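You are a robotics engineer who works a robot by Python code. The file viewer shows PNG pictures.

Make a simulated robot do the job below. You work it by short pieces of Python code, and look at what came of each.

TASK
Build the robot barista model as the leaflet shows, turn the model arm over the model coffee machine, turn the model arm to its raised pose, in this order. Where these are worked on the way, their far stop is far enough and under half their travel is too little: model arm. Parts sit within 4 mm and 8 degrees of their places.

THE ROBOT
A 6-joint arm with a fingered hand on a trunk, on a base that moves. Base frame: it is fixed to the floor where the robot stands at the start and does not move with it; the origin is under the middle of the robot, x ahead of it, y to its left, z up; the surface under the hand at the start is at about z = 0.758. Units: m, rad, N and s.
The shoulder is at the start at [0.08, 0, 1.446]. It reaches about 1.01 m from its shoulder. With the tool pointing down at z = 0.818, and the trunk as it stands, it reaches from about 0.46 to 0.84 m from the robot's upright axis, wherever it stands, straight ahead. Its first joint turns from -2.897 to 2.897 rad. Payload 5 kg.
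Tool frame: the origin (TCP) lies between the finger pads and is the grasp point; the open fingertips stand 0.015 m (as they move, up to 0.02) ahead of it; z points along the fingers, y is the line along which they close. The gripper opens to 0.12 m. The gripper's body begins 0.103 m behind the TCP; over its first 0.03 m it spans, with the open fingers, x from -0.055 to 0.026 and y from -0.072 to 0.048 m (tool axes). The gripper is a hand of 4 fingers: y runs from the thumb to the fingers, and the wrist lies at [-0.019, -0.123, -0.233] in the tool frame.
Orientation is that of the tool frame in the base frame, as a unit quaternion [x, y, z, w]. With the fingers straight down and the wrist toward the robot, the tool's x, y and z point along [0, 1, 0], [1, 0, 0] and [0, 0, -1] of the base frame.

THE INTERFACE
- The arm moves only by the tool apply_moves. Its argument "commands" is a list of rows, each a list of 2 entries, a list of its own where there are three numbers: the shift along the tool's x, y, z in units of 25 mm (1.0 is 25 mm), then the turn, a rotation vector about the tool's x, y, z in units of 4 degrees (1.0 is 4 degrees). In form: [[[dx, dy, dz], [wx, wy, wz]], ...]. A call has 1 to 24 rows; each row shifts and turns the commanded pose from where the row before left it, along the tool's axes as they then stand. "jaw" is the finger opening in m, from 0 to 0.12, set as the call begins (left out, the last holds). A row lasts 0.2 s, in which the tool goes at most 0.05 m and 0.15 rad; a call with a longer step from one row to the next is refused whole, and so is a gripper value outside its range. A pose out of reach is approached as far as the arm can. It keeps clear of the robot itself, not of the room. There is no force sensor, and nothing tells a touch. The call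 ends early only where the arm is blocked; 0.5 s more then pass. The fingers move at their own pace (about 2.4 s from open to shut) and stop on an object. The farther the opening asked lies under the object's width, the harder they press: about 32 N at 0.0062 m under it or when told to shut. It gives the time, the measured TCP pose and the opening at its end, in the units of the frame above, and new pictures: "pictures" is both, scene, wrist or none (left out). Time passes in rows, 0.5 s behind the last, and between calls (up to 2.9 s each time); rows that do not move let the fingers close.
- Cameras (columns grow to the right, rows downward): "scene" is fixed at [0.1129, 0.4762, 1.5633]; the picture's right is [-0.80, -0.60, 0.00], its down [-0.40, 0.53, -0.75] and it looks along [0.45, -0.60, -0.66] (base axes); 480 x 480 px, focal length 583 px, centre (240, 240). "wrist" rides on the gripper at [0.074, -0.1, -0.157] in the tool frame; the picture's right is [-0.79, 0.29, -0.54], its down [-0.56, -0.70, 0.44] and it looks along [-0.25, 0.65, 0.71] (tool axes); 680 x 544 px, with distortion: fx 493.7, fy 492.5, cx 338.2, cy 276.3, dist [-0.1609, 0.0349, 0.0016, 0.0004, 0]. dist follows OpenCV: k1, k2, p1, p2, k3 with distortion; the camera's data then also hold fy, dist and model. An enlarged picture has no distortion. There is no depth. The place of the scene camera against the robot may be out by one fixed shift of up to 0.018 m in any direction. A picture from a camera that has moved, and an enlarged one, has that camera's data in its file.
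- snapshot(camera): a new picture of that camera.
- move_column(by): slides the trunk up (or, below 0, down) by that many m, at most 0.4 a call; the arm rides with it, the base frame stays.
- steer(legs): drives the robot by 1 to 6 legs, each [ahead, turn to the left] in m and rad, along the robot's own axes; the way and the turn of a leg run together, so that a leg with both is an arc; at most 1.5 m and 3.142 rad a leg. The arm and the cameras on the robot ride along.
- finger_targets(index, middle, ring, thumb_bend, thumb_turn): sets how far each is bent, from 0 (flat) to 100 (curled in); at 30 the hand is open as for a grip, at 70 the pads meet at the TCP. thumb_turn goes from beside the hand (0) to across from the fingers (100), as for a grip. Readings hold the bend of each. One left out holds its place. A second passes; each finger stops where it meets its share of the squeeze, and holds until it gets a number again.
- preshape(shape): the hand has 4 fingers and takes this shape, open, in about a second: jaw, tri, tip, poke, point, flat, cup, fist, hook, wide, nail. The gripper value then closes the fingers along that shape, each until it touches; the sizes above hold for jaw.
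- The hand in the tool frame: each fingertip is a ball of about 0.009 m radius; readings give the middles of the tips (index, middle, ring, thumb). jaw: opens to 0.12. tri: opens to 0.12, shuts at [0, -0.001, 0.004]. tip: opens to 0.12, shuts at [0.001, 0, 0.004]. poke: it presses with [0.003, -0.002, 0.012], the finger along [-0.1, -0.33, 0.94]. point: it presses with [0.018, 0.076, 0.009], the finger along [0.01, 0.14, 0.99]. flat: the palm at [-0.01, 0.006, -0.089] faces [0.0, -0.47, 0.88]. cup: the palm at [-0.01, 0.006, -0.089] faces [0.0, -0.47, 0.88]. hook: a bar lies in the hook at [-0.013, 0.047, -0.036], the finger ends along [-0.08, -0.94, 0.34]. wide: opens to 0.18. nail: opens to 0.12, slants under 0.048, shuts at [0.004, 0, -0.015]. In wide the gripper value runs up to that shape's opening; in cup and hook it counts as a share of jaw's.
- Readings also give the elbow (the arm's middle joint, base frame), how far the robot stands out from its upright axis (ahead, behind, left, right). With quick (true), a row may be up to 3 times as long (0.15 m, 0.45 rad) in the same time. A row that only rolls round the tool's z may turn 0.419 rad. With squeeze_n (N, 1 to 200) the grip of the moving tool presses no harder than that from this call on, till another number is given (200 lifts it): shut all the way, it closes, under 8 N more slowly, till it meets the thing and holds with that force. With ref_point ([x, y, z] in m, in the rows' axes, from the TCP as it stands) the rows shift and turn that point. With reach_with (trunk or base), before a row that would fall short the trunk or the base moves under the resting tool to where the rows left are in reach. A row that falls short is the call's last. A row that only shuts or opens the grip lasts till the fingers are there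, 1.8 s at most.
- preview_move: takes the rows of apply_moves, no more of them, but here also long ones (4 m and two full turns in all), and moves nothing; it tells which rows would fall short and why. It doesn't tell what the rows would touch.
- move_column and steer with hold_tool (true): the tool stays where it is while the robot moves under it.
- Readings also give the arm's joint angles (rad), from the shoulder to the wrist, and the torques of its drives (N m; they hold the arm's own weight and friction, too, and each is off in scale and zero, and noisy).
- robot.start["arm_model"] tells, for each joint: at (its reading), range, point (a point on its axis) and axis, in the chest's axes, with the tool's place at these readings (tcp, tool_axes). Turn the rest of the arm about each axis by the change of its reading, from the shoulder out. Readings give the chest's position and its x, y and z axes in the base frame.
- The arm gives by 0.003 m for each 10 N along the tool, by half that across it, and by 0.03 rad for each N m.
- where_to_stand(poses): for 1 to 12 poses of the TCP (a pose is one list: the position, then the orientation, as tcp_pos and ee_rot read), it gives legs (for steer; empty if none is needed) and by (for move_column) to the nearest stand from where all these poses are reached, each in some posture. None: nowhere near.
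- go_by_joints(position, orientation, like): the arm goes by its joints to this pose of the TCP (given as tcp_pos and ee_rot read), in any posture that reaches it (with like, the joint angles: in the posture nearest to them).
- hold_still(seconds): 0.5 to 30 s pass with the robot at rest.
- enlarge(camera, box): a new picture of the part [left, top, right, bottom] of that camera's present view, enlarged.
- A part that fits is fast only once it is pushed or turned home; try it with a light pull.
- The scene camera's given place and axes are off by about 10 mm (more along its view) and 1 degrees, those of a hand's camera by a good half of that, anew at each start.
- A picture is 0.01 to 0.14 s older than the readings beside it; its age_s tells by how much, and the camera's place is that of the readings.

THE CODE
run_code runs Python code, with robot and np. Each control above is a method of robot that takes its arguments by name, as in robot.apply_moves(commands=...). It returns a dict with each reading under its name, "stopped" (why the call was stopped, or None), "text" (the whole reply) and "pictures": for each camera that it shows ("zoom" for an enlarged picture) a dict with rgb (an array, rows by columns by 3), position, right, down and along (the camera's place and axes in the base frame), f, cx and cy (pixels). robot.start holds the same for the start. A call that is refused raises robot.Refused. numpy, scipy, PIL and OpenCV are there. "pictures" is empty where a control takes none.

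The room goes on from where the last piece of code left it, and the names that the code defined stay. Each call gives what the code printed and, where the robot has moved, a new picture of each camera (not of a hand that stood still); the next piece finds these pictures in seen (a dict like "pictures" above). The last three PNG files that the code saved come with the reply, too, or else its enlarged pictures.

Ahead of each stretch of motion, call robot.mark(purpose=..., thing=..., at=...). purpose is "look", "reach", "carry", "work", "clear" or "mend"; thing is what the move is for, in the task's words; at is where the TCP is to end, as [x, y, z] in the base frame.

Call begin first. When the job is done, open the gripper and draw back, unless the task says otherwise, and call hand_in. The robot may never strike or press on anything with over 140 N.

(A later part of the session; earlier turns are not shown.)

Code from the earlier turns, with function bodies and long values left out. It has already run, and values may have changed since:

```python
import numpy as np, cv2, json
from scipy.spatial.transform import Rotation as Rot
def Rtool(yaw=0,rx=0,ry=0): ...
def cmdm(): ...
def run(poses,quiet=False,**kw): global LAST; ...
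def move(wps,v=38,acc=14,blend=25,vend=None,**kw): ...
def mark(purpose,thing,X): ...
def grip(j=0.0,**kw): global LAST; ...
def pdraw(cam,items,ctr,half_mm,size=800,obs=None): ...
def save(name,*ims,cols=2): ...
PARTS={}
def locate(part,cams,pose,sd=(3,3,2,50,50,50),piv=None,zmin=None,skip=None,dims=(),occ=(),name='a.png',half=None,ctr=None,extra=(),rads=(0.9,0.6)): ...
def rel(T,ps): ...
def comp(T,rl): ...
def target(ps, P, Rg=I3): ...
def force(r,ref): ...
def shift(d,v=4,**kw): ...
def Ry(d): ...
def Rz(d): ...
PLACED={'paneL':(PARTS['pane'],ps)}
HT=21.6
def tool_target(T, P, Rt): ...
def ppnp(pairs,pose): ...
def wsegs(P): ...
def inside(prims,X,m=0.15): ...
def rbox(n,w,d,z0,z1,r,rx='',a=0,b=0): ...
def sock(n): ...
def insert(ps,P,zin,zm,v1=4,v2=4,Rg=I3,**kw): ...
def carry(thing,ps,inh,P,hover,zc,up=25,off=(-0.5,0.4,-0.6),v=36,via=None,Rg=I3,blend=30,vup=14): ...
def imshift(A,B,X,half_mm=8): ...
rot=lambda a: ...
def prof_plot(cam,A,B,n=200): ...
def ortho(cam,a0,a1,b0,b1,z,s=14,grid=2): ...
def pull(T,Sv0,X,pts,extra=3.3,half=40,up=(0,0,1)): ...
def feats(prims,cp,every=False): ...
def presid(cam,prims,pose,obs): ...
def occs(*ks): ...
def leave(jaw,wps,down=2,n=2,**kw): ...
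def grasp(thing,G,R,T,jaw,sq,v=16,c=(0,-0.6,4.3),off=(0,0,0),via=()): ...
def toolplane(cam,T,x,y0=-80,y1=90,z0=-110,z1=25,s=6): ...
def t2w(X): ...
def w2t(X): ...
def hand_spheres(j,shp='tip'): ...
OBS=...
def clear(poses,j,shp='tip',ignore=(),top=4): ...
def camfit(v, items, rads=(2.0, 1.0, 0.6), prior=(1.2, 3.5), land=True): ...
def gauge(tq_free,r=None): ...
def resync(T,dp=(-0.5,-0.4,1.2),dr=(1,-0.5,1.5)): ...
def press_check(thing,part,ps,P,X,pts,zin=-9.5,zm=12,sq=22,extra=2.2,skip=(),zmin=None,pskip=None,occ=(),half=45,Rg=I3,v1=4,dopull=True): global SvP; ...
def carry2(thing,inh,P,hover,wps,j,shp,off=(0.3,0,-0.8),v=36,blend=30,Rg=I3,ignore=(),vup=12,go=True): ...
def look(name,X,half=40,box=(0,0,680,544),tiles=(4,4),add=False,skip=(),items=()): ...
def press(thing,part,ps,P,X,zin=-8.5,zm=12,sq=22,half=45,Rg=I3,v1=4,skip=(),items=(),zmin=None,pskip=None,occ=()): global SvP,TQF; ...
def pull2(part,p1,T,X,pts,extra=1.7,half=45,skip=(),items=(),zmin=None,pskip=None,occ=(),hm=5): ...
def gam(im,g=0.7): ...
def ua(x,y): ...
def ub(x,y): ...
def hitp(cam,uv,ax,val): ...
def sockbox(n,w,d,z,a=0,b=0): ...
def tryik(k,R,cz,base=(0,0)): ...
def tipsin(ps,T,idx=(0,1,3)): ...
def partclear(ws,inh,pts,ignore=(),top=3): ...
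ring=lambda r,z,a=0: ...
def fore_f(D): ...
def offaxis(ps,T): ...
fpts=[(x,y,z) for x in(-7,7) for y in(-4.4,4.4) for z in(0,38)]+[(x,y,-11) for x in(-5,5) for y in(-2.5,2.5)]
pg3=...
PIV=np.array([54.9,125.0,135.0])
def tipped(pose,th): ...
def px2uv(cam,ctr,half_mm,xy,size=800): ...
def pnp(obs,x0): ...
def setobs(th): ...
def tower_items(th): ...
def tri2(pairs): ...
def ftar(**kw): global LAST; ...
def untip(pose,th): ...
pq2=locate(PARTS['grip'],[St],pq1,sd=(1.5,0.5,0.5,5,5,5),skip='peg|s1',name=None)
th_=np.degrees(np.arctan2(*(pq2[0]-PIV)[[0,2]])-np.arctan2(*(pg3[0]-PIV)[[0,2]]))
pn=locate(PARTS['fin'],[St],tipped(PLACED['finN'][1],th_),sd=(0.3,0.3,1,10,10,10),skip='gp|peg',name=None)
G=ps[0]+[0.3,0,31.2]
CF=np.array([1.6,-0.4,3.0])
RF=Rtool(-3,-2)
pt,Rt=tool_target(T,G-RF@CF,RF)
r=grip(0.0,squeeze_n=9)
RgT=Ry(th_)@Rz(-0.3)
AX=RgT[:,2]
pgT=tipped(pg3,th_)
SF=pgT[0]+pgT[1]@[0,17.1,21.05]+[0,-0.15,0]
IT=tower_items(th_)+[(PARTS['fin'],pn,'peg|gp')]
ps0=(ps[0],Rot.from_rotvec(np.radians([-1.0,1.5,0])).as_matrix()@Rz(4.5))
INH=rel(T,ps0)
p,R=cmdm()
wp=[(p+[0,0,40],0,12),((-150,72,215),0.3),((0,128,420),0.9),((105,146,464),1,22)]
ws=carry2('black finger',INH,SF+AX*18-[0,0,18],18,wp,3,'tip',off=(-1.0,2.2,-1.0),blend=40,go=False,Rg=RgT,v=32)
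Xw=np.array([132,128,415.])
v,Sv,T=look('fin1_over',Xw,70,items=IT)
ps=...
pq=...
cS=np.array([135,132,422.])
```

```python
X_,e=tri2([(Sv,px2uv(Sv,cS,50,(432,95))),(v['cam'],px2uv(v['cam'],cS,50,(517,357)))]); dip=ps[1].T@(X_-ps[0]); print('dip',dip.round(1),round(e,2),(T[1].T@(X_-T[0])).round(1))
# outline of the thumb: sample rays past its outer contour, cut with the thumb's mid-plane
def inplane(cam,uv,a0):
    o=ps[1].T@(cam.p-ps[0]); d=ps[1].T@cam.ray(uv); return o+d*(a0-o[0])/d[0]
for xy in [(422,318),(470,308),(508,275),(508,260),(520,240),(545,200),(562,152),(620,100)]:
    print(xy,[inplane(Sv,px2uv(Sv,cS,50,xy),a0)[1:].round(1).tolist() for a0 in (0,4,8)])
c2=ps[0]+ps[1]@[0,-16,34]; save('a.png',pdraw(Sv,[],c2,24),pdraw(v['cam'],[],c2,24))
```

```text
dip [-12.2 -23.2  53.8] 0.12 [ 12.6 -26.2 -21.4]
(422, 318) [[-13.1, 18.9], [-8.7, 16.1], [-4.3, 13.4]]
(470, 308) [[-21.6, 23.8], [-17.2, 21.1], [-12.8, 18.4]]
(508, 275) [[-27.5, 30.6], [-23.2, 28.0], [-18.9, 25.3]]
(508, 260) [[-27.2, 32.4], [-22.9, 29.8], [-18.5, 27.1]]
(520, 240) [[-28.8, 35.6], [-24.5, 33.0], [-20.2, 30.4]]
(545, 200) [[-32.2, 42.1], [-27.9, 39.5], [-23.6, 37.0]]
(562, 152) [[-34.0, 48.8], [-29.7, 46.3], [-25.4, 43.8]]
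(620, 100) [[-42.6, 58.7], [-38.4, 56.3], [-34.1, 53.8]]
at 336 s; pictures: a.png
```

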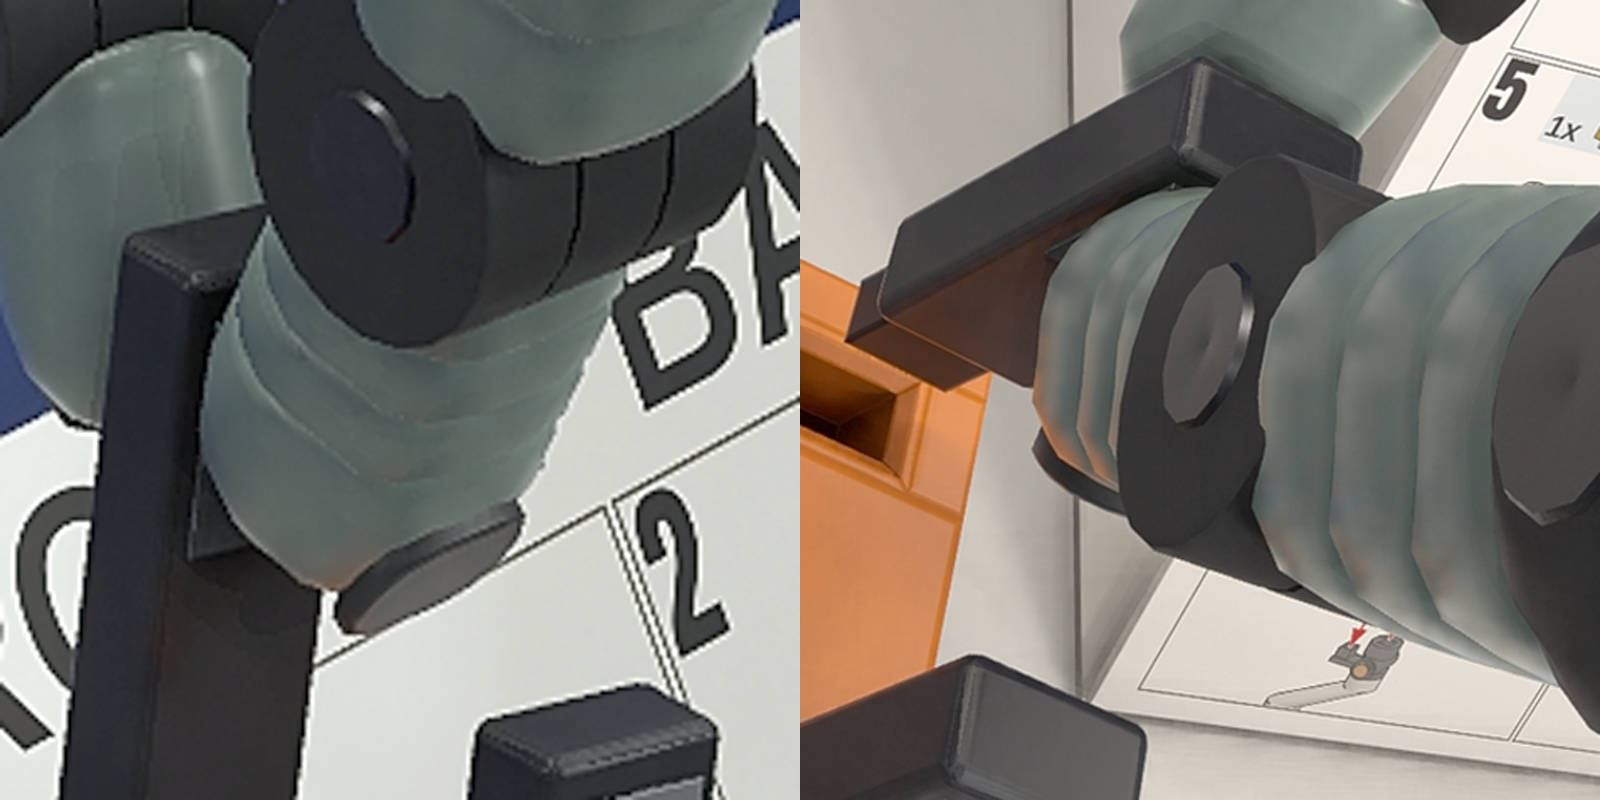

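```python
SF=np.array([133.98,141.86,397.36]); psA=ps; cA=cmdm()
t1=target(ps,SF+AX*11.5,RgT); t2=target(ps,SF+AX*4.0,RgT)
mark('work','black finger',t2[0]-AX*12)
r=move([(*t1,4),(*t2,3)],v=3,blend=1,vend=2)
v,Sv,T=look('fin1_in1',Xw,70,items=IT)
pq1=locate(PARTS['grip'],[Sv],pq,sd=(1,0.5,0.5,5,5,5),skip='peg|s1|s2',name=None,occ=[(PARTS['fin'],pn)])
ps=locate(PARTS['fin'],[Sv,v['cam']],(SF+AX*4,RgT),sd=(0.5,0.5,1.5,30,30,40),skip='gp|peg',name=None,occ=[(PARTS['grip'],pq),(PARTS['fin'],pn)]); print(tipsin(ps,T,(0,3)),(RgT.T@(ps[0]-SF)).round(2))
cS=np.array([135,130,416.])
save('a.png',*[pdraw(c,[(PARTS['fin'],ps)],cS,42) for c in (Sv,v['cam'])])
```

```text
t=337.3 stop=None tcp=[143.8 145.2 438.6] err=[ 2.6 -1.   5.3] rerr=[9. 4. 0.] open=4.4 chest=1.5512 q=[0.45, 0.297, 0.0, 2.147, 0.124, -1.791, 0.01]
   tips [[2.1, 9.5, 5.5], [-11.8, -2.5, -68.9], [-32.8, -5.3, -78.6], [1.2, -12.0, 1.8]] tq [-0.2, 13.85, -0.52, 4.94, 0.11, 0.27, -0.16]
  camfit dp [-2.48  0.22 -1.35] dr [ 0.2 -2.2  0.1] tool [141.97 144.63 437.99] vs cmd [ 0.77 -1.54  4.73] [(8, np.float64(0.17)), (9, np.float64(0.1)), (3, np.float64(0.17)), (9, np.float64(0.09)), (4, np.float64(0.03)), (13, np.float64(0.12)), (12, np.float64(0.17)), (6, np.float64(0.1))] 41 0.17
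  tool vis [141.97 144.63 437.99] vs cmd [ 0.77 -1.54  4.73] [8.  2.7 1.9] vs read [-1.8 -0.6 -0.6]
  search [ 0.2 -0.1 -0.1  2.  -1.   1.5] score 0.53
  n 9 med mm 0.03 bad {}
  pose [132.41 124.72 376.21] rot deg [ 0.31  4.75 -0.33] sd [0.34 0.37 0.27] [0.15 0.23 0.18] {}
  search [  1.   -1.5  -4.4 -31.9 -20.5 -58.1] score 0.16
  n 4 med mm 0.14 bad {}
  n 3 med mm 0.05 bad {}
  pose [135.53 140.02 397.13] rot deg [-2.04  2.65 -4.41] sd [0.13 0.14 0.21] [1.21 1.03 1.19] {}
[[2.2, 13.4, 36.3], [2.6, -8.3, 38.9]] [ 1.58 -1.83 -0.09]
at 337 s; pictures: scene, wrist, a.png
```

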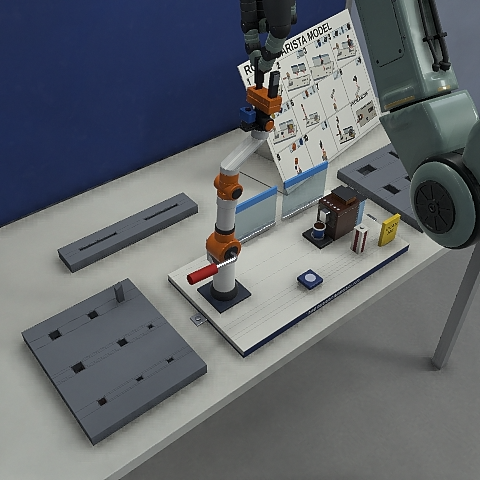

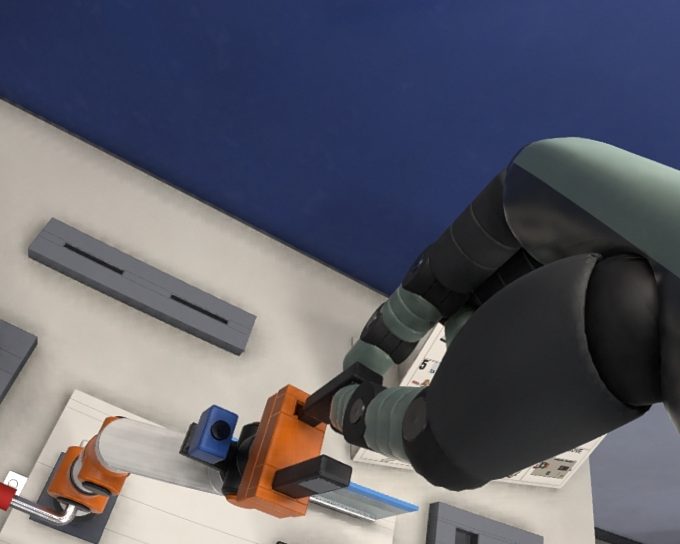

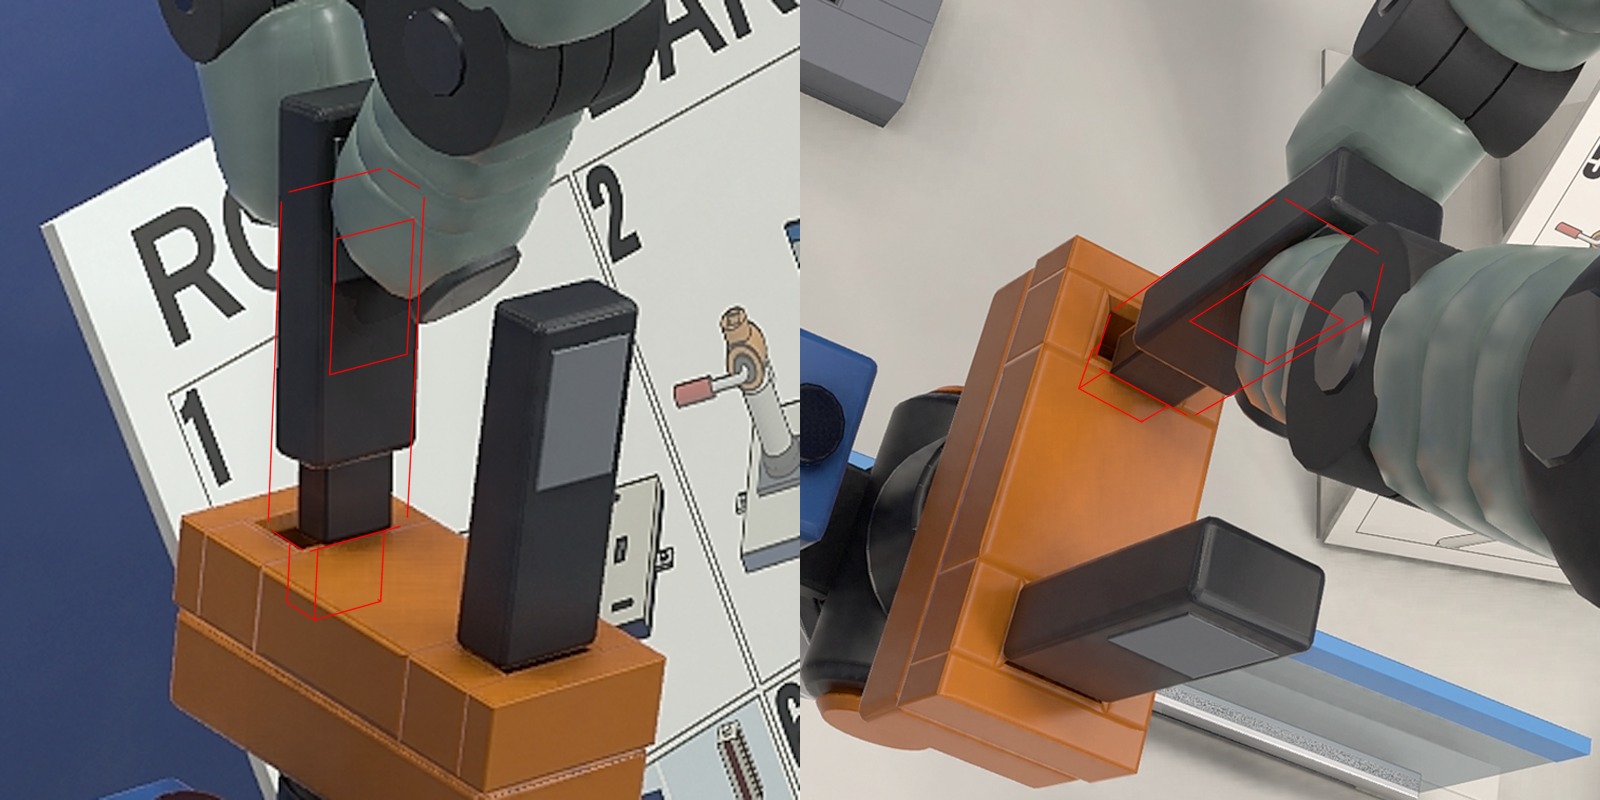

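```python
pb_=locate(PARTS['fin'],[Sv,v['cam']],(SF+AX*8.6+[1,-2,0],RgT),sd=(1.5,1.5,0.7,70,50,40),skip='gp',name=None,occ=[(PARTS['grip'],pq),(PARTS['fin'],pn)])
print('on rim: peg vs axis',(RgT.T@(pb_[0]+pb_[1]@[0,0,-8.4]-SF)).round(2),tipsin(pb_,T,(0,3)))
mark('mend','black finger',cmdm()[0]+AX*6.5)
r=shift(AX*6.5,v=5); ref=r
v,Sv,T=look('fin1_over2',Xw,70,items=IT)
ps=locate(PARTS['fin'],[Sv,v['cam']],(pb_[0]+AX*2.5,pb_[1]),sd=(1.5,1.5,1.5,50,40,40),skip='gp',name=None,occ=[(PARTS['grip'],pq),(PARTS['fin'],pn)]); print(tipsin(ps,T,(0,3)),(ps[1].T@T[1]).round(3))
pq=locate(PARTS['grip'],[Sv,v['cam']],pq1,sd=(1,1,0.5,8,8,8),skip='peg|s1|s2',name=None,occ=[(PARTS['fin'],ps),(PARTS['fin'],pn)])
print('socket',(pq[0]+pq[1]@[0,17.1,21.05]).round(2),'peg vs axis',(RgT.T@(ps[0]+ps[1]@[0,0,-8.4]-SF)).round(2))
save('a.png',*[pdraw(c,[(PARTS['fin'],ps),(PARTS['grip'],pq)],SF+[0,0,16],32) for c in (Sv,v['cam'])])
```

```text
search [  -0.    -0.4    0.4 -135.8    2.5   -3. ] score 0.41
  n 9 med mm 0.2 bad {'pegB.f': -0.5}
  n 10 med mm 0.07 bad {}
  pose [135.81 139.69 406.34] rot deg [-7.49  4.96 -1.89] sd [0.09 0.1  0.15] [0.22 0.27 0.77] {}
on rim: peg vs axis [ 1.04 -3.24  0.77] [[1.9, 11.2, 28.4], [1.2, -10.6, 28.9]]
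t=338.1 stop=None tcp=[143.3 143.9 442. ] err=[ 1.5 -2.3  2.2] rerr=[7. 8. 2.] open=4.2 chest=1.5498 q=[0.452, 0.304, 0.0, 2.152, 0.126, -1.803, 0.01]
   tips [[2.1, 9.5, 5.5], [-11.8, -2.5, -68.9], [-32.8, -5.3, -78.6], [1.5, -12.2, 2.4]] tq [-0.54, 18.48, -0.26, 7.97, 0.07, 1.39, 0.13]
  camfit dp [-1.69  0.62 -1.45] dr [ 1.4 -0.7 -1.3] tool [142.36 144.47 440.1 ] vs cmd [ 0.58 -1.7   0.37] [(9, np.float64(0.11)), (10, np.float64(0.07)), (3, np.float64(0.13)), (10, np.float64(0.09)), (4, np.float64(0.09)), (13, np.float64(0.15)), (12, np.float64(0.1)), (6, np.float64(0.18))] 41 0.16
  tool vis [142.36 144.47 440.1 ] vs cmd [ 0.58 -1.7   0.37] [6.3 2.9 2.3] vs read [-0.9  0.6 -1.9]
  search [ -0.3  -0.8  -0.6 -11.7   7.9  -6.7] score 0.47
  n 9 med mm 0.1 bad {'pegB.f': -0.4}
  n 10 med mm 0.06 bad {}
  pose [135.9  139.21 408.07] rot deg [-7.93  5.18 -2.25] sd [0.09 0.1  0.15] [0.21 0.26 0.72] {}
[[1.9, 11.3, 29.0], [1.1, -10.6, 28.7]] [[-0.998  0.063  0.005]
 [ 0.063  0.986  0.155]
 [ 0.005  0.155 -0.988]]
  search [-0.4  0.   0.2 -0.1 -1.4 -1.5] score 0.49
  n 9 med mm 0.07 bad {}
  n 9 med mm 0.06 bad {}
  pose [131.97 124.77 376.48] rot deg [ 0.49  4.57 -0.33] sd [0.08 0.06 0.08] [0.13 0.22 0.11] {}
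socket [133.76 141.69 397.6 ] peg vs axis [ 0.94 -3.79  2.52]
at 338 s; pictures: scene, wrist, a.png
```

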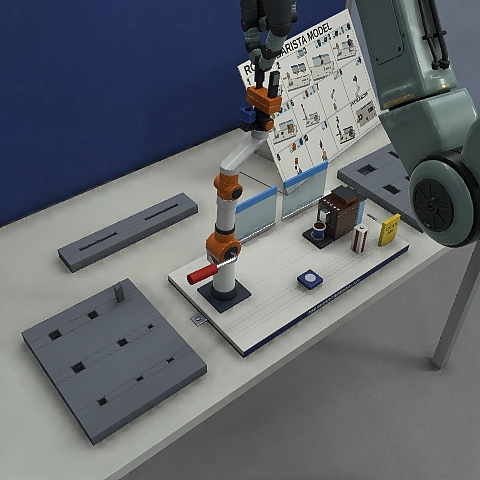

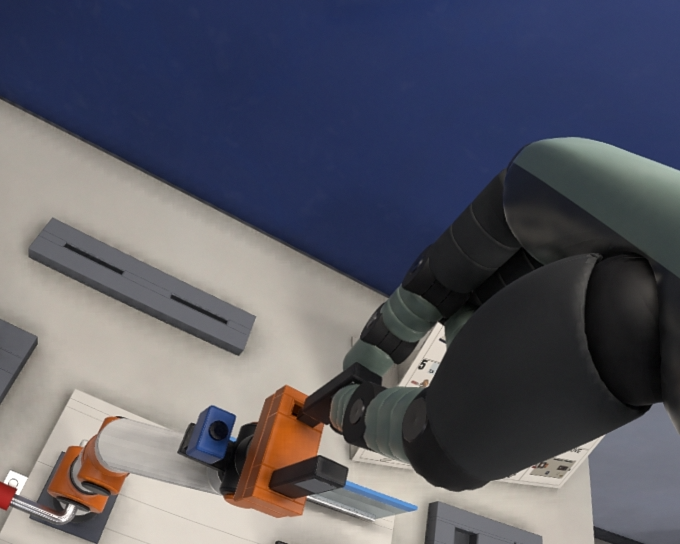

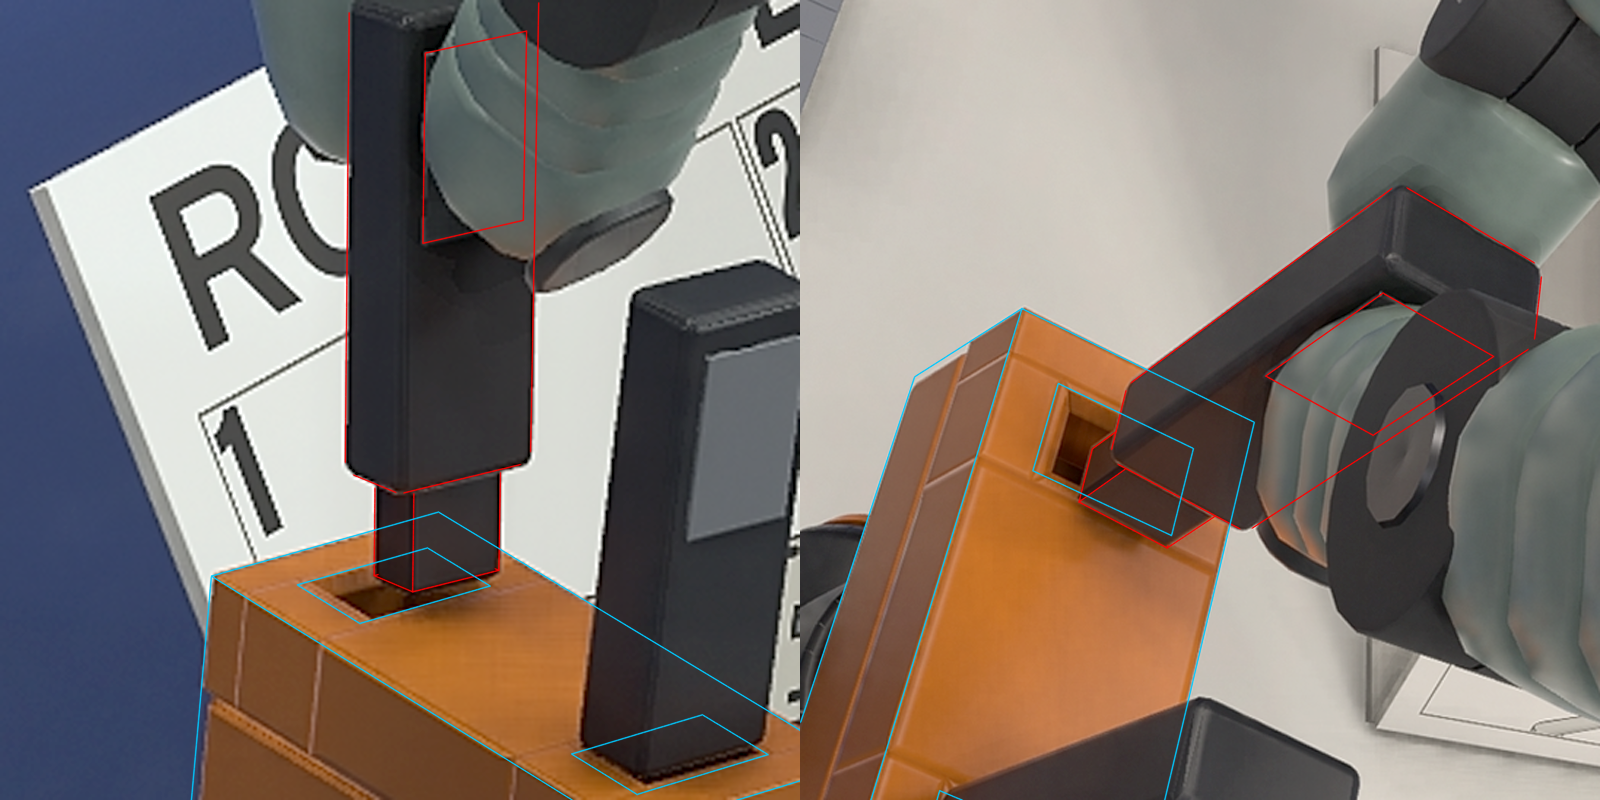

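```python
SF=np.array([133.85,141.75,397.5]); p,R=cmdm()
tipp=ps[0]+ps[1]@[0,0,-8.4]; ax=ps[1][:,2]
Cp=ps[0]+ps[1]@[1.5,0.3,29]; dR=Rot.from_rotvec(ax*np.radians(1.5)).as_matrix()
def tipto(X): return np.array(X)+dR@(p-tipp),dR@R
E=SF-AX*1.6
t1=tipto(E+ax*3.9); t2=tipto(E-ax*1.5)
mark('work','black finger',t2[0]-AX*13)
r=move([(*t1,3),(*t2,2.5)],v=3,blend=0.5,vend=2); print('N',force(r,ref).round(1))
v,Sv,T=look('fin1_in2',Xw,70,items=IT)
ps=locate(PARTS['fin'],[Sv,v['cam']],(E+ax*6.9,dR@ps[1]),sd=(1,1,2,50,40,40),skip='gp|pegB',name=None,occ=[(PARTS['grip'],pq),(PARTS['fin'],pn)]); print(tipsin(ps,T,(0,3)))
print('peg vs axis',(RgT.T@(ps[0]+ps[1]@[0,0,-8.4]-SF)).round(2))
save('a.png',*[pdraw(c,[(PARTS['fin'],ps)],SF+[0,0,14],32) for c in (Sv,v['cam'])])
```

```text
t=339.3 stop=None tcp=[142.2 148.7 436.5] err=[ 2.  -1.   2.1] rerr=[3. 4. 2.] open=2.5 chest=1.5498 q=[0.456, 0.304, 0.0, 2.131, 0.145, -1.787, -0.012]
   tips [[1.2, 9.4, 5.4], [-11.8, -2.5, -68.9], [-32.8, -5.3, -78.6], [-0.3, -12.7, 3.0]] tq [0.38, 17.12, -0.29, 7.3, -0.03, 1.56, 0.03]
N [-0.4 -1.8  2.2]
  camfit dp [-1.45 -1.   -0.13] dr [ 0.1 -2.  -0.1] tool [141.28 148.2  435.98] vs cmd [ 1.11 -1.53  1.62] [(7, np.float64(0.17)), (11, np.float64(0.2)), (4, np.float64(0.12)), (6, np.float64(0.25)), (4, np.float64(0.32)), (10, np.float64(0.12)), (9, np.float64(0.16)), (3, np.float64(0.13))] 40 0.21
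  tool vis [141.28 148.2  435.98] vs cmd [ 1.11 -1.53  1.62] [ 1.4 -0.3  3.2] vs read [-0.9 -0.5 -0.5]
  search [ 0.8  0.3 -0.2 17.8 13.   3.4] score 0.33
  n 8 med mm 0.28 bad {'pegV.fl': -0.5, 'bodyV.fr': -0.4, 'bodyV.bl': -0.5}
  n 8 med mm 0.07 bad {}
  pose [134.95 143.25 402.57] rot deg [-6.21  5.93 -0.65] sd [0.11 0.12 0.15] [0.26 0.32 0.88] {}
[[2.3, 11.4, 30.0], [2.3, -10.9, 29.7]]
peg vs axis [ 0.52  0.6  -3.2 ]
at 339 s; pictures: scene, wrist, a.png
```

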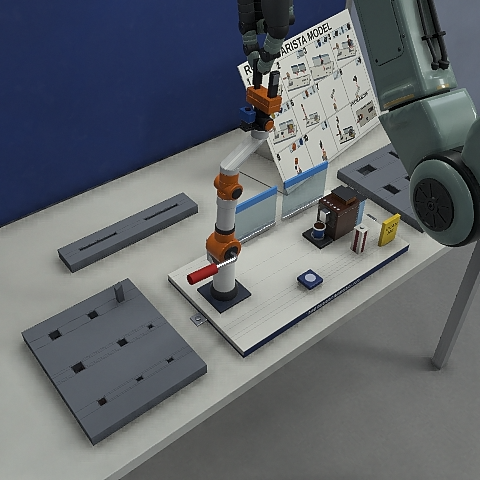

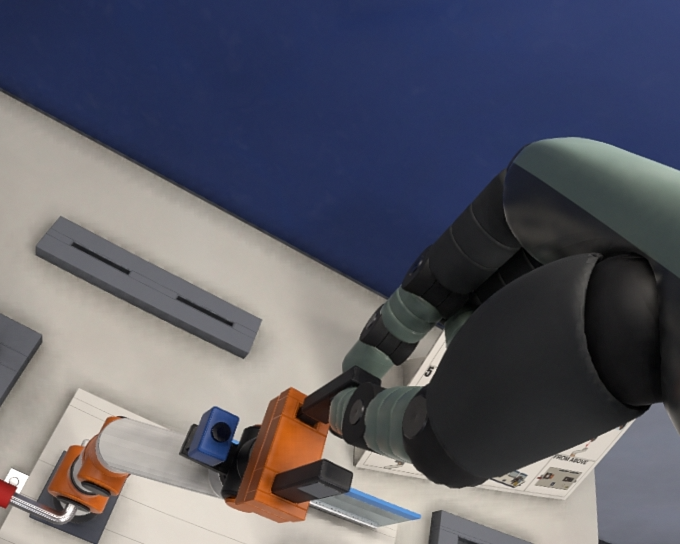

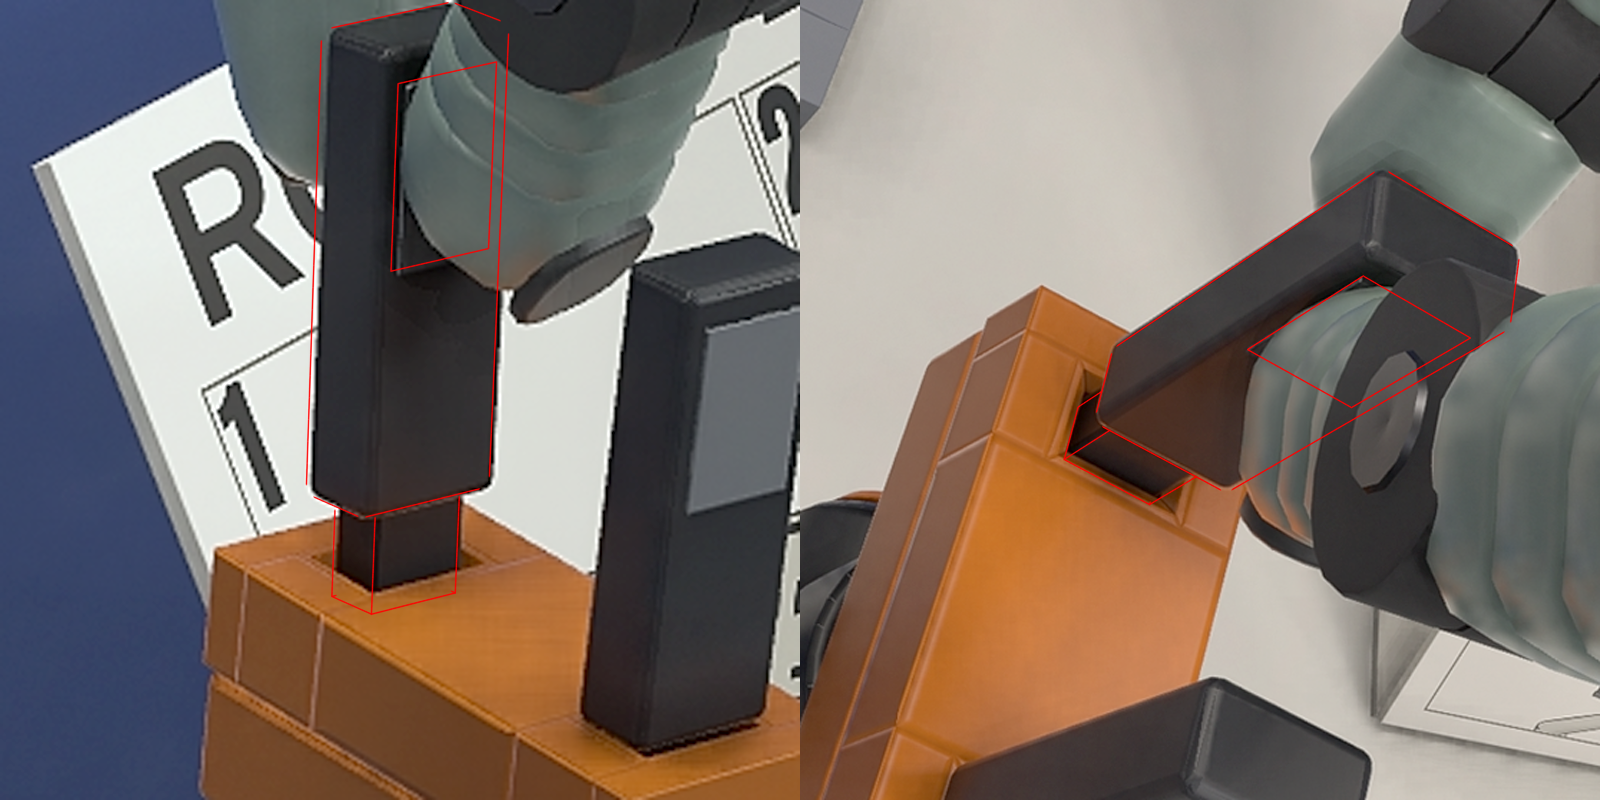

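```python
def tower_fit(Sv,pq,skip='peg|s1|s2'):
    global th_,IT,RgT,AX
    pn_=tipped(PLACED['finN'][1],th_)
    pq=locate(PARTS['grip'],[Sv],pq,sd=(1.5,0.5,0.5,5,5,5),skip=skip,name=None,occ=[(PARTS['fin'],pn_)])
    th_=np.degrees(np.arctan2(*(pq[0]-PIV)[[0,2]])-np.arctan2(*(pg3[0]-PIV)[[0,2]])); print('  tip',round(th_,2))
    IT=tower_items(th_)+[(PARTS['fin'],tipped(PLACED['finN'][1],th_),'peg|gp')]; RgT=Ry(th_)@Rz(-0.3); AX=RgT[:,2]
    return pq
pq=tower_fit(Sv,pq); T=camfit(v,IT); pn=tipped(PLACED['finN'][1],th_)
SF=pq[0]+RgT@[0,17.1,21.05]; print(SF.round(2))
ps=locate(PARTS['fin'],[Sv,v['cam']],ps,sd=(1,1,1,30,30,30),skip='gp|pegB',name=None,occ=[(PARTS['grip'],pq),(PARTS['fin'],pn)]); print(tipsin(ps,T,(0,3)))
print('peg vs axis',(RgT.T@(ps[0]+ps[1]@[0,0,-8.4]-SF)).round(2))
cl=np.array([2,0,30.]); Cp=ps[0]+ps[1]@cl; Cn=SF+RgT@cl; p,R=cmdm(); d=RgT.T@(Cn-Cp); print('pinch to go',d.round(2))
cSeat=p+Cn-Cp-AX*0.9     # the arm already gives 0.9 mm
w1=p+RgT@[d[0]*0.75,d[1]*0.75,-1.3]; w2=cSeat+AX*1.5; w3=cSeat-AX*3.0
r=move([(w1,R,2.5),(w2,R,2.5),(w3,R,2.5)],v=2.5,blend=1,vend=2); print('N',force(r,ref).round(1))
v,Sv,T=look('fin1_in3',Xw,70); pq=tower_fit(Sv,pq); T=camfit(v,IT); pn=tipped(PLACED['finN'][1],th_); SF=pq[0]+RgT@[0,17.1,21.05]
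ps=locate(PARTS['fin'],[Sv,v['cam']],(SF+AX*0.4,RgT),sd=(0.5,0.5,2,40,40,30),skip='gp|peg',name=None,occ=[(PARTS['fin'],pn)]); print(tipsin(ps,T,(0,3)),(RgT.T@(ps[0]-SF)).round(2))
pn2=locate(PARTS['fin'],[Sv,v['cam']],pn,sd=(0.5,0.5,1,20,20,20),skip='gp|peg',name=None)
save('a.png',*[pdraw(c,[(PARTS['fin'],ps)],SF+[2,-14,20],36) for c in (Sv,v['cam'])])
```

```text
search [ 0.2  0.1 -0.1 -6.3 -0.3  0.7] score 0.5
  n 9 med mm 0.03 bad {}
  pose [132.16 124.95 376.46] rot deg [ 0.18  4.56 -0.36] sd [0.35 0.38 0.28] [0.16 0.23 0.18] {}
  tip 5.2
  camfit dp [-1.36 -1.15 -0.04] dr [ 0.2 -1.9 -0. ] tool [141.34 148.08 436.08] vs cmd [ 1.18 -1.65  1.71] [(6, np.float64(0.17)), (10, np.float64(0.19)), (4, np.float64(0.08)), (7, np.float64(0.21)), (4, np.float64(0.37)), (10, np.float64(0.13)), (11, np.float64(0.22)), (4, np.float64(0.27))] 40 0.19
[134.16 142.05 397.42]
  search [ 0.2 -0.2  0.1  2.1  3.7 22.3] score 0.37
  n 8 med mm 0.23 bad {'pegV.fl': -0.4, 'bodyV.bl': -0.4}
  n 8 med mm 0.07 bad {}
  pose [135.21 143.48 402.47] rot deg [-5.79  5.7  -0.13] sd [0.11 0.12 0.15] [0.24 0.32 0.85] {}
[[2.3, 11.2, 30.1], [2.1, -11.1, 29.9]]
peg vs axis [ 0.51  0.58 -3.23]
pinch to go [-0.84 -4.45 -4.96]
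t=340.4 stop=None tcp=[141.1 142.7 432. ] err=[ 2.6 -2.6  6.3] rerr=[7. 3. 2.] open=2.5 chest=1.5501 q=[0.452, 0.283, 0.0, 2.142, 0.141, -1.772, -0.01]
   tips [[1.2, 9.4, 5.4], [-11.8, -2.5, -68.9], [-32.8, -5.3, -78.6], [-0.3, -12.7, 3.0]] tq [-0.76, 14.63, -0.6, 5.57, 0.33, 0.37, -0.02]
N [1.8 0.8 6.4]
fin1_in3 n 39 med 0.22 bad {} dp [-0.91  0.12 -1.51] dr [ 0.  -0.1 -1. ] sd [0.23 0.23 0.23 0.43 0.31 0.2 ]
  tool vis [139.96 143.85 430.88] vs cmd [ 1.45 -1.44  5.26] [ 5.6 -0.2  2.3] vs read [-1.2  1.1 -1.1]
  search [ 0.3  0.1 -0.3  2.4 -1.2 -1. ] score 0.5
  n 9 med mm 0.04 bad {}
  pose [132.5  124.98 376.11] rot deg [ 0.24  4.43 -0.42] sd [0.35 0.38 0.29] [0.17 0.23 0.18] {}
  tip 5.3
  camfit dp [-0.66 -0.37 -1.61] dr [ 0.7  0.2 -0.7] tool [140.13 143.49 430.82] vs cmd [ 1.62 -1.8   5.2 ] [(7, np.float64(0.15)), (12, np.float64(0.1)), (3, np.float64(0.16)), (11, np.float64(0.06)), (4, np.float64(0.08)), (14, np.float64(0.14)), (12, np.float64(0.08)), (6, np.float64(0.22))] 39 0.29
  search [ -0.3  -0.3  -0.2 -21.2  13.6  22.6] score 0.42
  n 5 med mm 0.2 bad {'bodyB.f': -0.6}
  n 5 med mm 0.05 bad {}
  pose [134.31 141.48 397.54] rot deg [-0.89  5.33  0.46] sd [0.15 0.15 0.26] [0.27 0.31 0.92] {}
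[[2.4, 11.1, 28.6], [1.9, -11.1, 30.3]] [-0.26 -0.6   0.45]
  search [-0.5 -0.2  0.2 -1.6 -6.3 -8.8] score 0.64
  n 6 med mm 0.09 bad {}
  n 6 med mm 0.02 bad {'bodyB.l': 0.4}
  pose [133.56 107.21 398.01] rot deg [-1.14  5.83 -1.15] sd [0.16 0.1  0.13] [0.18 0.31 0.59] {}
at 340 s; pictures: scene, wrist, a.png
```

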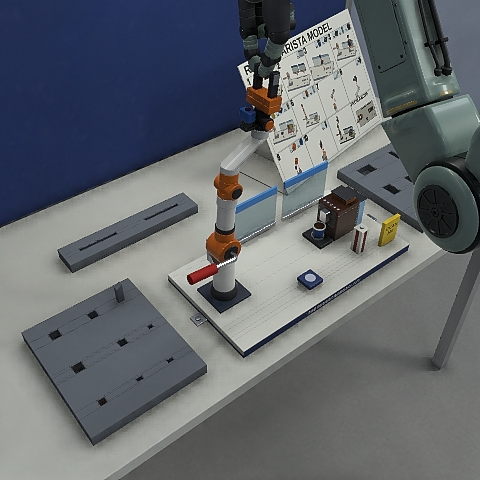

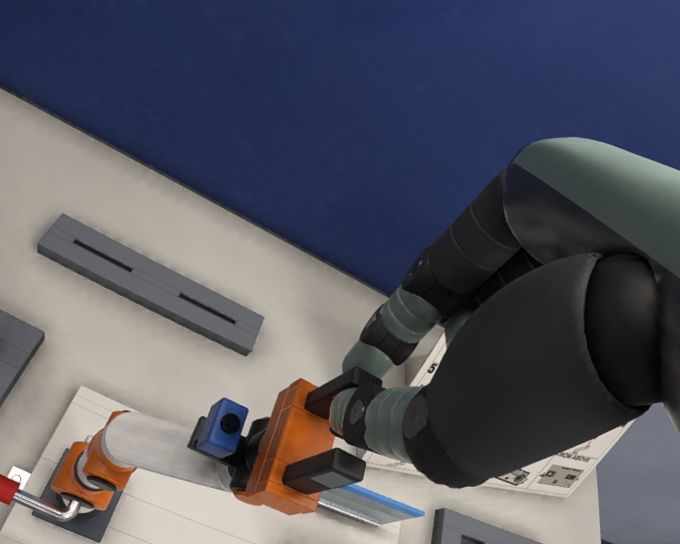

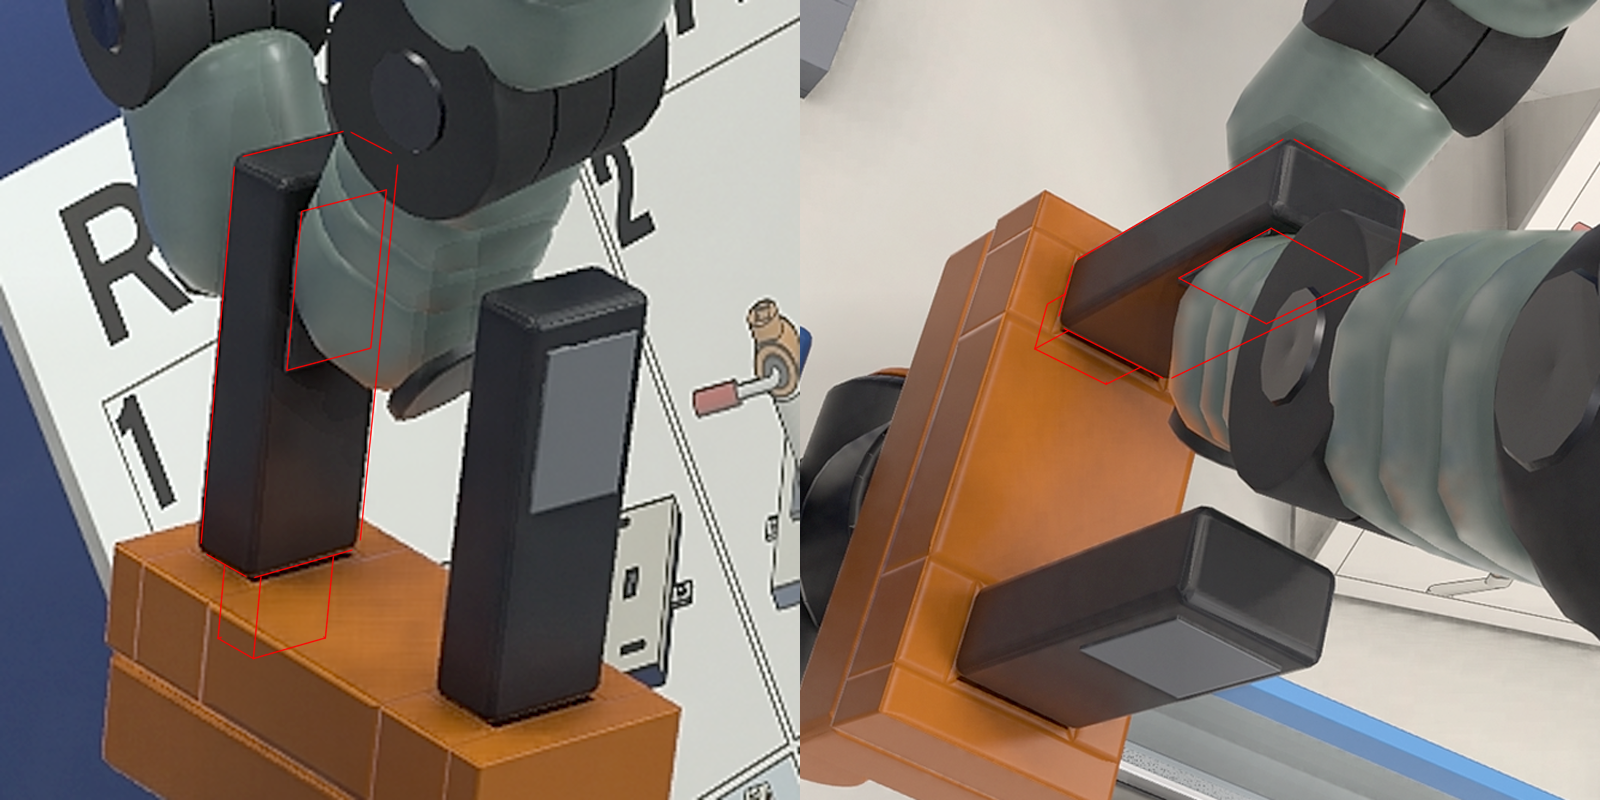

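```python
c0=w3+AX*4.8; Rk=cmdm()[1]
r=move([(c0-AX*8.3,Rk)],v=3,vend=2); print('N',force(r,ref).round(1))
v,Sv,T=look('fin1_in4',Xw,70); SvP=Sv; pq=tower_fit(Sv,pq); T=camfit(v,IT); pn=tipped(PLACED['finN'][1],th_); SF=pq[0]+RgT@[0,17.1,21.05]
p1=locate(PARTS['fin'],[Sv,v['cam']],(SF+AX*0.4,RgT),sd=(0.5,0.5,2,40,40,30),skip='gp|peg',name=None,occ=[(PARTS['fin'],pn)]); print(tipsin(p1,T,(0,3)),(RgT.T@(p1[0]-SF)).round(2))
pn2=locate(PARTS['fin'],[Sv,v['cam']],pn,sd=(0.5,0.5,1,20,20,20),skip='gp|peg',name=None)
save('a.png',*[pdraw(c,[(PARTS['fin'],p1)],SF+[2,-14,20],36) for c in (Sv,v['cam'])])
```

```text
t=341.1 stop=None tcp=[140.7 144.2 429.3] err=[ 2.6 -1.1  7.1] rerr=[10.  0.  1.] open=5.6 chest=1.55 q=[0.452, 0.279, 0.0, 2.138, 0.141, -1.763, -0.012]
   tips [[2.8, 9.1, 5.0], [-11.8, -2.5, -68.9], [-32.8, -5.3, -78.6], [0.8, -12.0, 2.9]] tq [-1.04, 10.88, -0.69, 3.9, 0.5, -0.4, -0.12]
N [ 3.1  1.4 11.3]
fin1_in4 n 39 med 0.22 bad {} dp [-0.53  0.04 -0.93] dr [-0.2 -1.1 -1.3] sd [0.23 0.23 0.23 0.43 0.31 0.2 ]
  tool vis [140.37 143.77 429.13] vs cmd [ 2.19 -1.52  7.  ] [ 9.3 -0.3  1.3] vs read [-0.4 -0.4 -0.1]
  search [ 0.1  0.3 -0.  -2.6  0.8 -0.7] score 0.51
  n 9 med mm 0.04 bad {}
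  pose [132.71 125.24 376.03] rot deg [ 0.04  4.45 -0.45] sd [0.35 0.38 0.29] [0.17 0.23 0.18] {}
  tip 5.35
  camfit dp [-0.23 -0.78 -1.47] dr [ 1.3 -0.7 -1. ] tool [140.57 143.21 428.71] vs cmd [ 2.4  -2.08  6.58] [(9, np.float64(0.23)), (12, np.float64(0.13)), (3, np.float64(0.18)), (12, np.float64(0.07)), (5, np.float64(0.14)), (12, np.float64(0.16)), (12, np.float64(0.07)), (6, np.float64(0.34))] 39 0.38
  search [ -0.2  -0.4  -0.6 -28.3   6.2  30.6] score 0.35
  n 5 med mm 0.29 bad {'bodyT.b': -0.5}
  n 5 med mm 0.05 bad {}
  pose [134.7  141.66 396.92] rot deg [-2.09  5.49  0.86] sd [0.13 0.15 0.22] [0.25 0.29 0.98] {}
[[1.0, 9.9, 27.8], [0.9, -11.4, 28.6]] [-0.06 -0.68 -0.06]
  search [ -0.6  -0.1   0.4   0.  -12.3   1. ] score 0.57
  n 6 med mm 0.12 bad {}
  n 6 med mm 0.03 bad {'bodyB.l': 0.4}
  pose [133.64 107.19 398.22] rot deg [-1.13  5.71 -0.76] sd [0.17 0.1  0.14] [0.18 0.32 0.6 ] {}
at 341 s; pictures: scene, wrist, a.png
```

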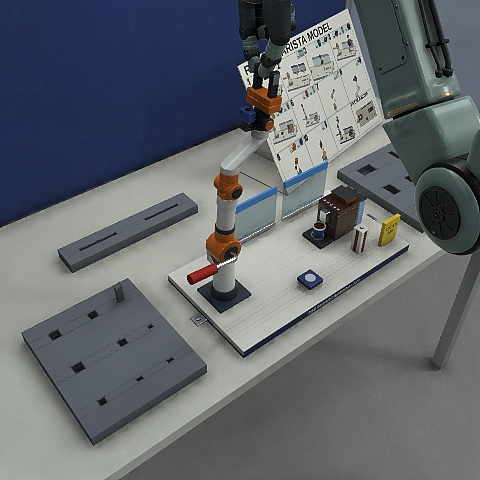

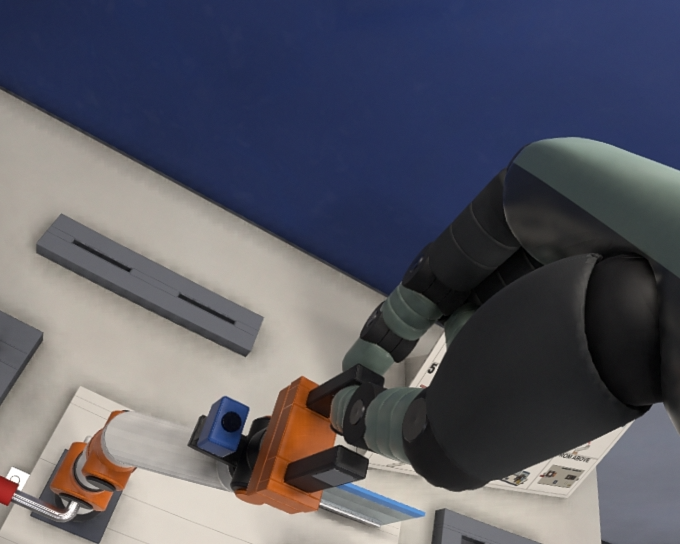

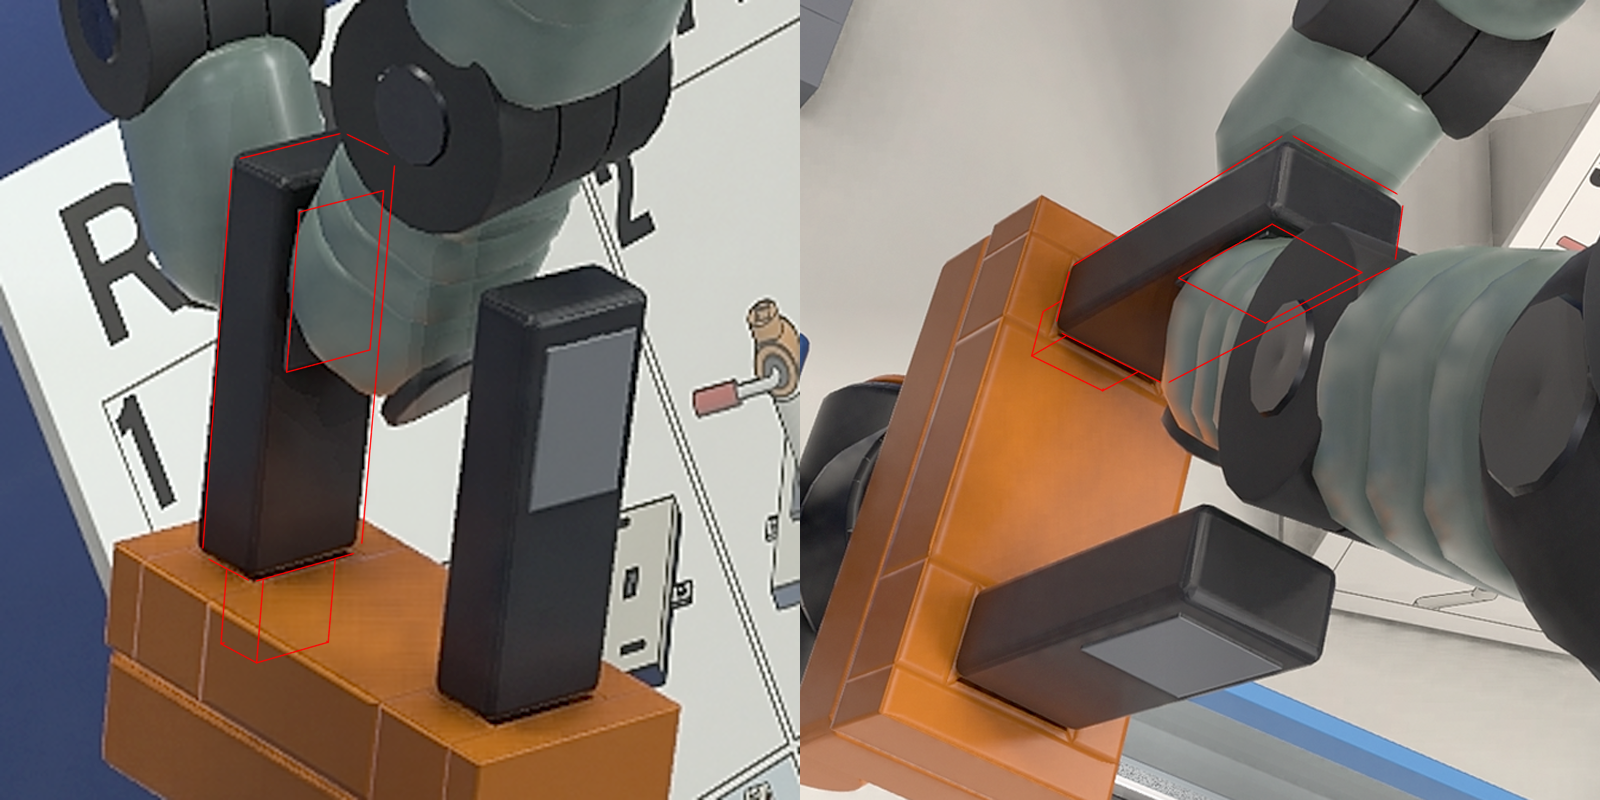

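```python
r=move([(c0+AX*1.1+[0.5,0,0],Rk)],v=5,vend=2); print('N',force(r,ref).round(1))
v,Sv,T=look('fin1_pull',Xw,70,items=IT)
pts=[p1[0]+p1[1]@[-7,-4,1],p1[0]+p1[1]@[-7,4,2],p1[0]+p1[1]@[-7,4,36],pq[0]+pq[1]@[-12,-25.7,21],pq[0]+pq[1]@[-12,25.7,21],pn[0]+pn[1]@[0,0,37]]
print(imshift(SvP,Sv,pts,3.5))
c_=p1[0]+[0,0,4]; save('b.png',pdraw(SvP,[],c_,16),pdraw(Sv,[],c_,16))
```

```text
t=341.7 stop=None tcp=[140.4 143.4 431.8] err=[ 0.9 -1.9  0.3] rerr=[3. 1. 2.] open=5.5 chest=1.5501 q=[0.454, 0.286, 0.0, 2.143, 0.143, -1.782, -0.012]
   tips [[2.8, 9.1, 5.0], [-11.8, -2.5, -68.9], [-32.8, -5.3, -78.6], [1.2, -13.5, 3.1]] tq [-0.24, 18.82, -0.67, 9.29, 0.03, 2.07, 0.04]
N [-0.8 -1.3 -2.5]
  camfit dp [-1.15 -1.64 -1.72] dr [ 4.2 -0.4 -2. ] tool [140.88 143.1  430.7 ] vs cmd [ 1.34 -2.18 -0.79] [(6, np.float64(0.16)), (12, np.float64(0.28)), (4, np.float64(0.21)), (12, np.float64(0.04)), (5, np.float64(0.19)), (13, np.float64(0.13)), (12, np.float64(0.12)), (6, np.float64(0.31))] 39 0.42
  tool vis [140.88 143.1  430.7 ] vs cmd [ 1.34 -2.18 -0.79] [3.9 1.3 3.6] vs read [ 0.5 -0.3 -1.1]
[([-0.3, -0.05], 0.994), ([-0.23, -0.03], 0.995), ([-0.29, 0.11], 0.967), ([-0.36, 0.05], 0.923), ([-0.16, -0.08], 0.981), ([-0.32, 0.02], 0.994)]
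at 342 s; pictures: scene, wrist, b.png
```

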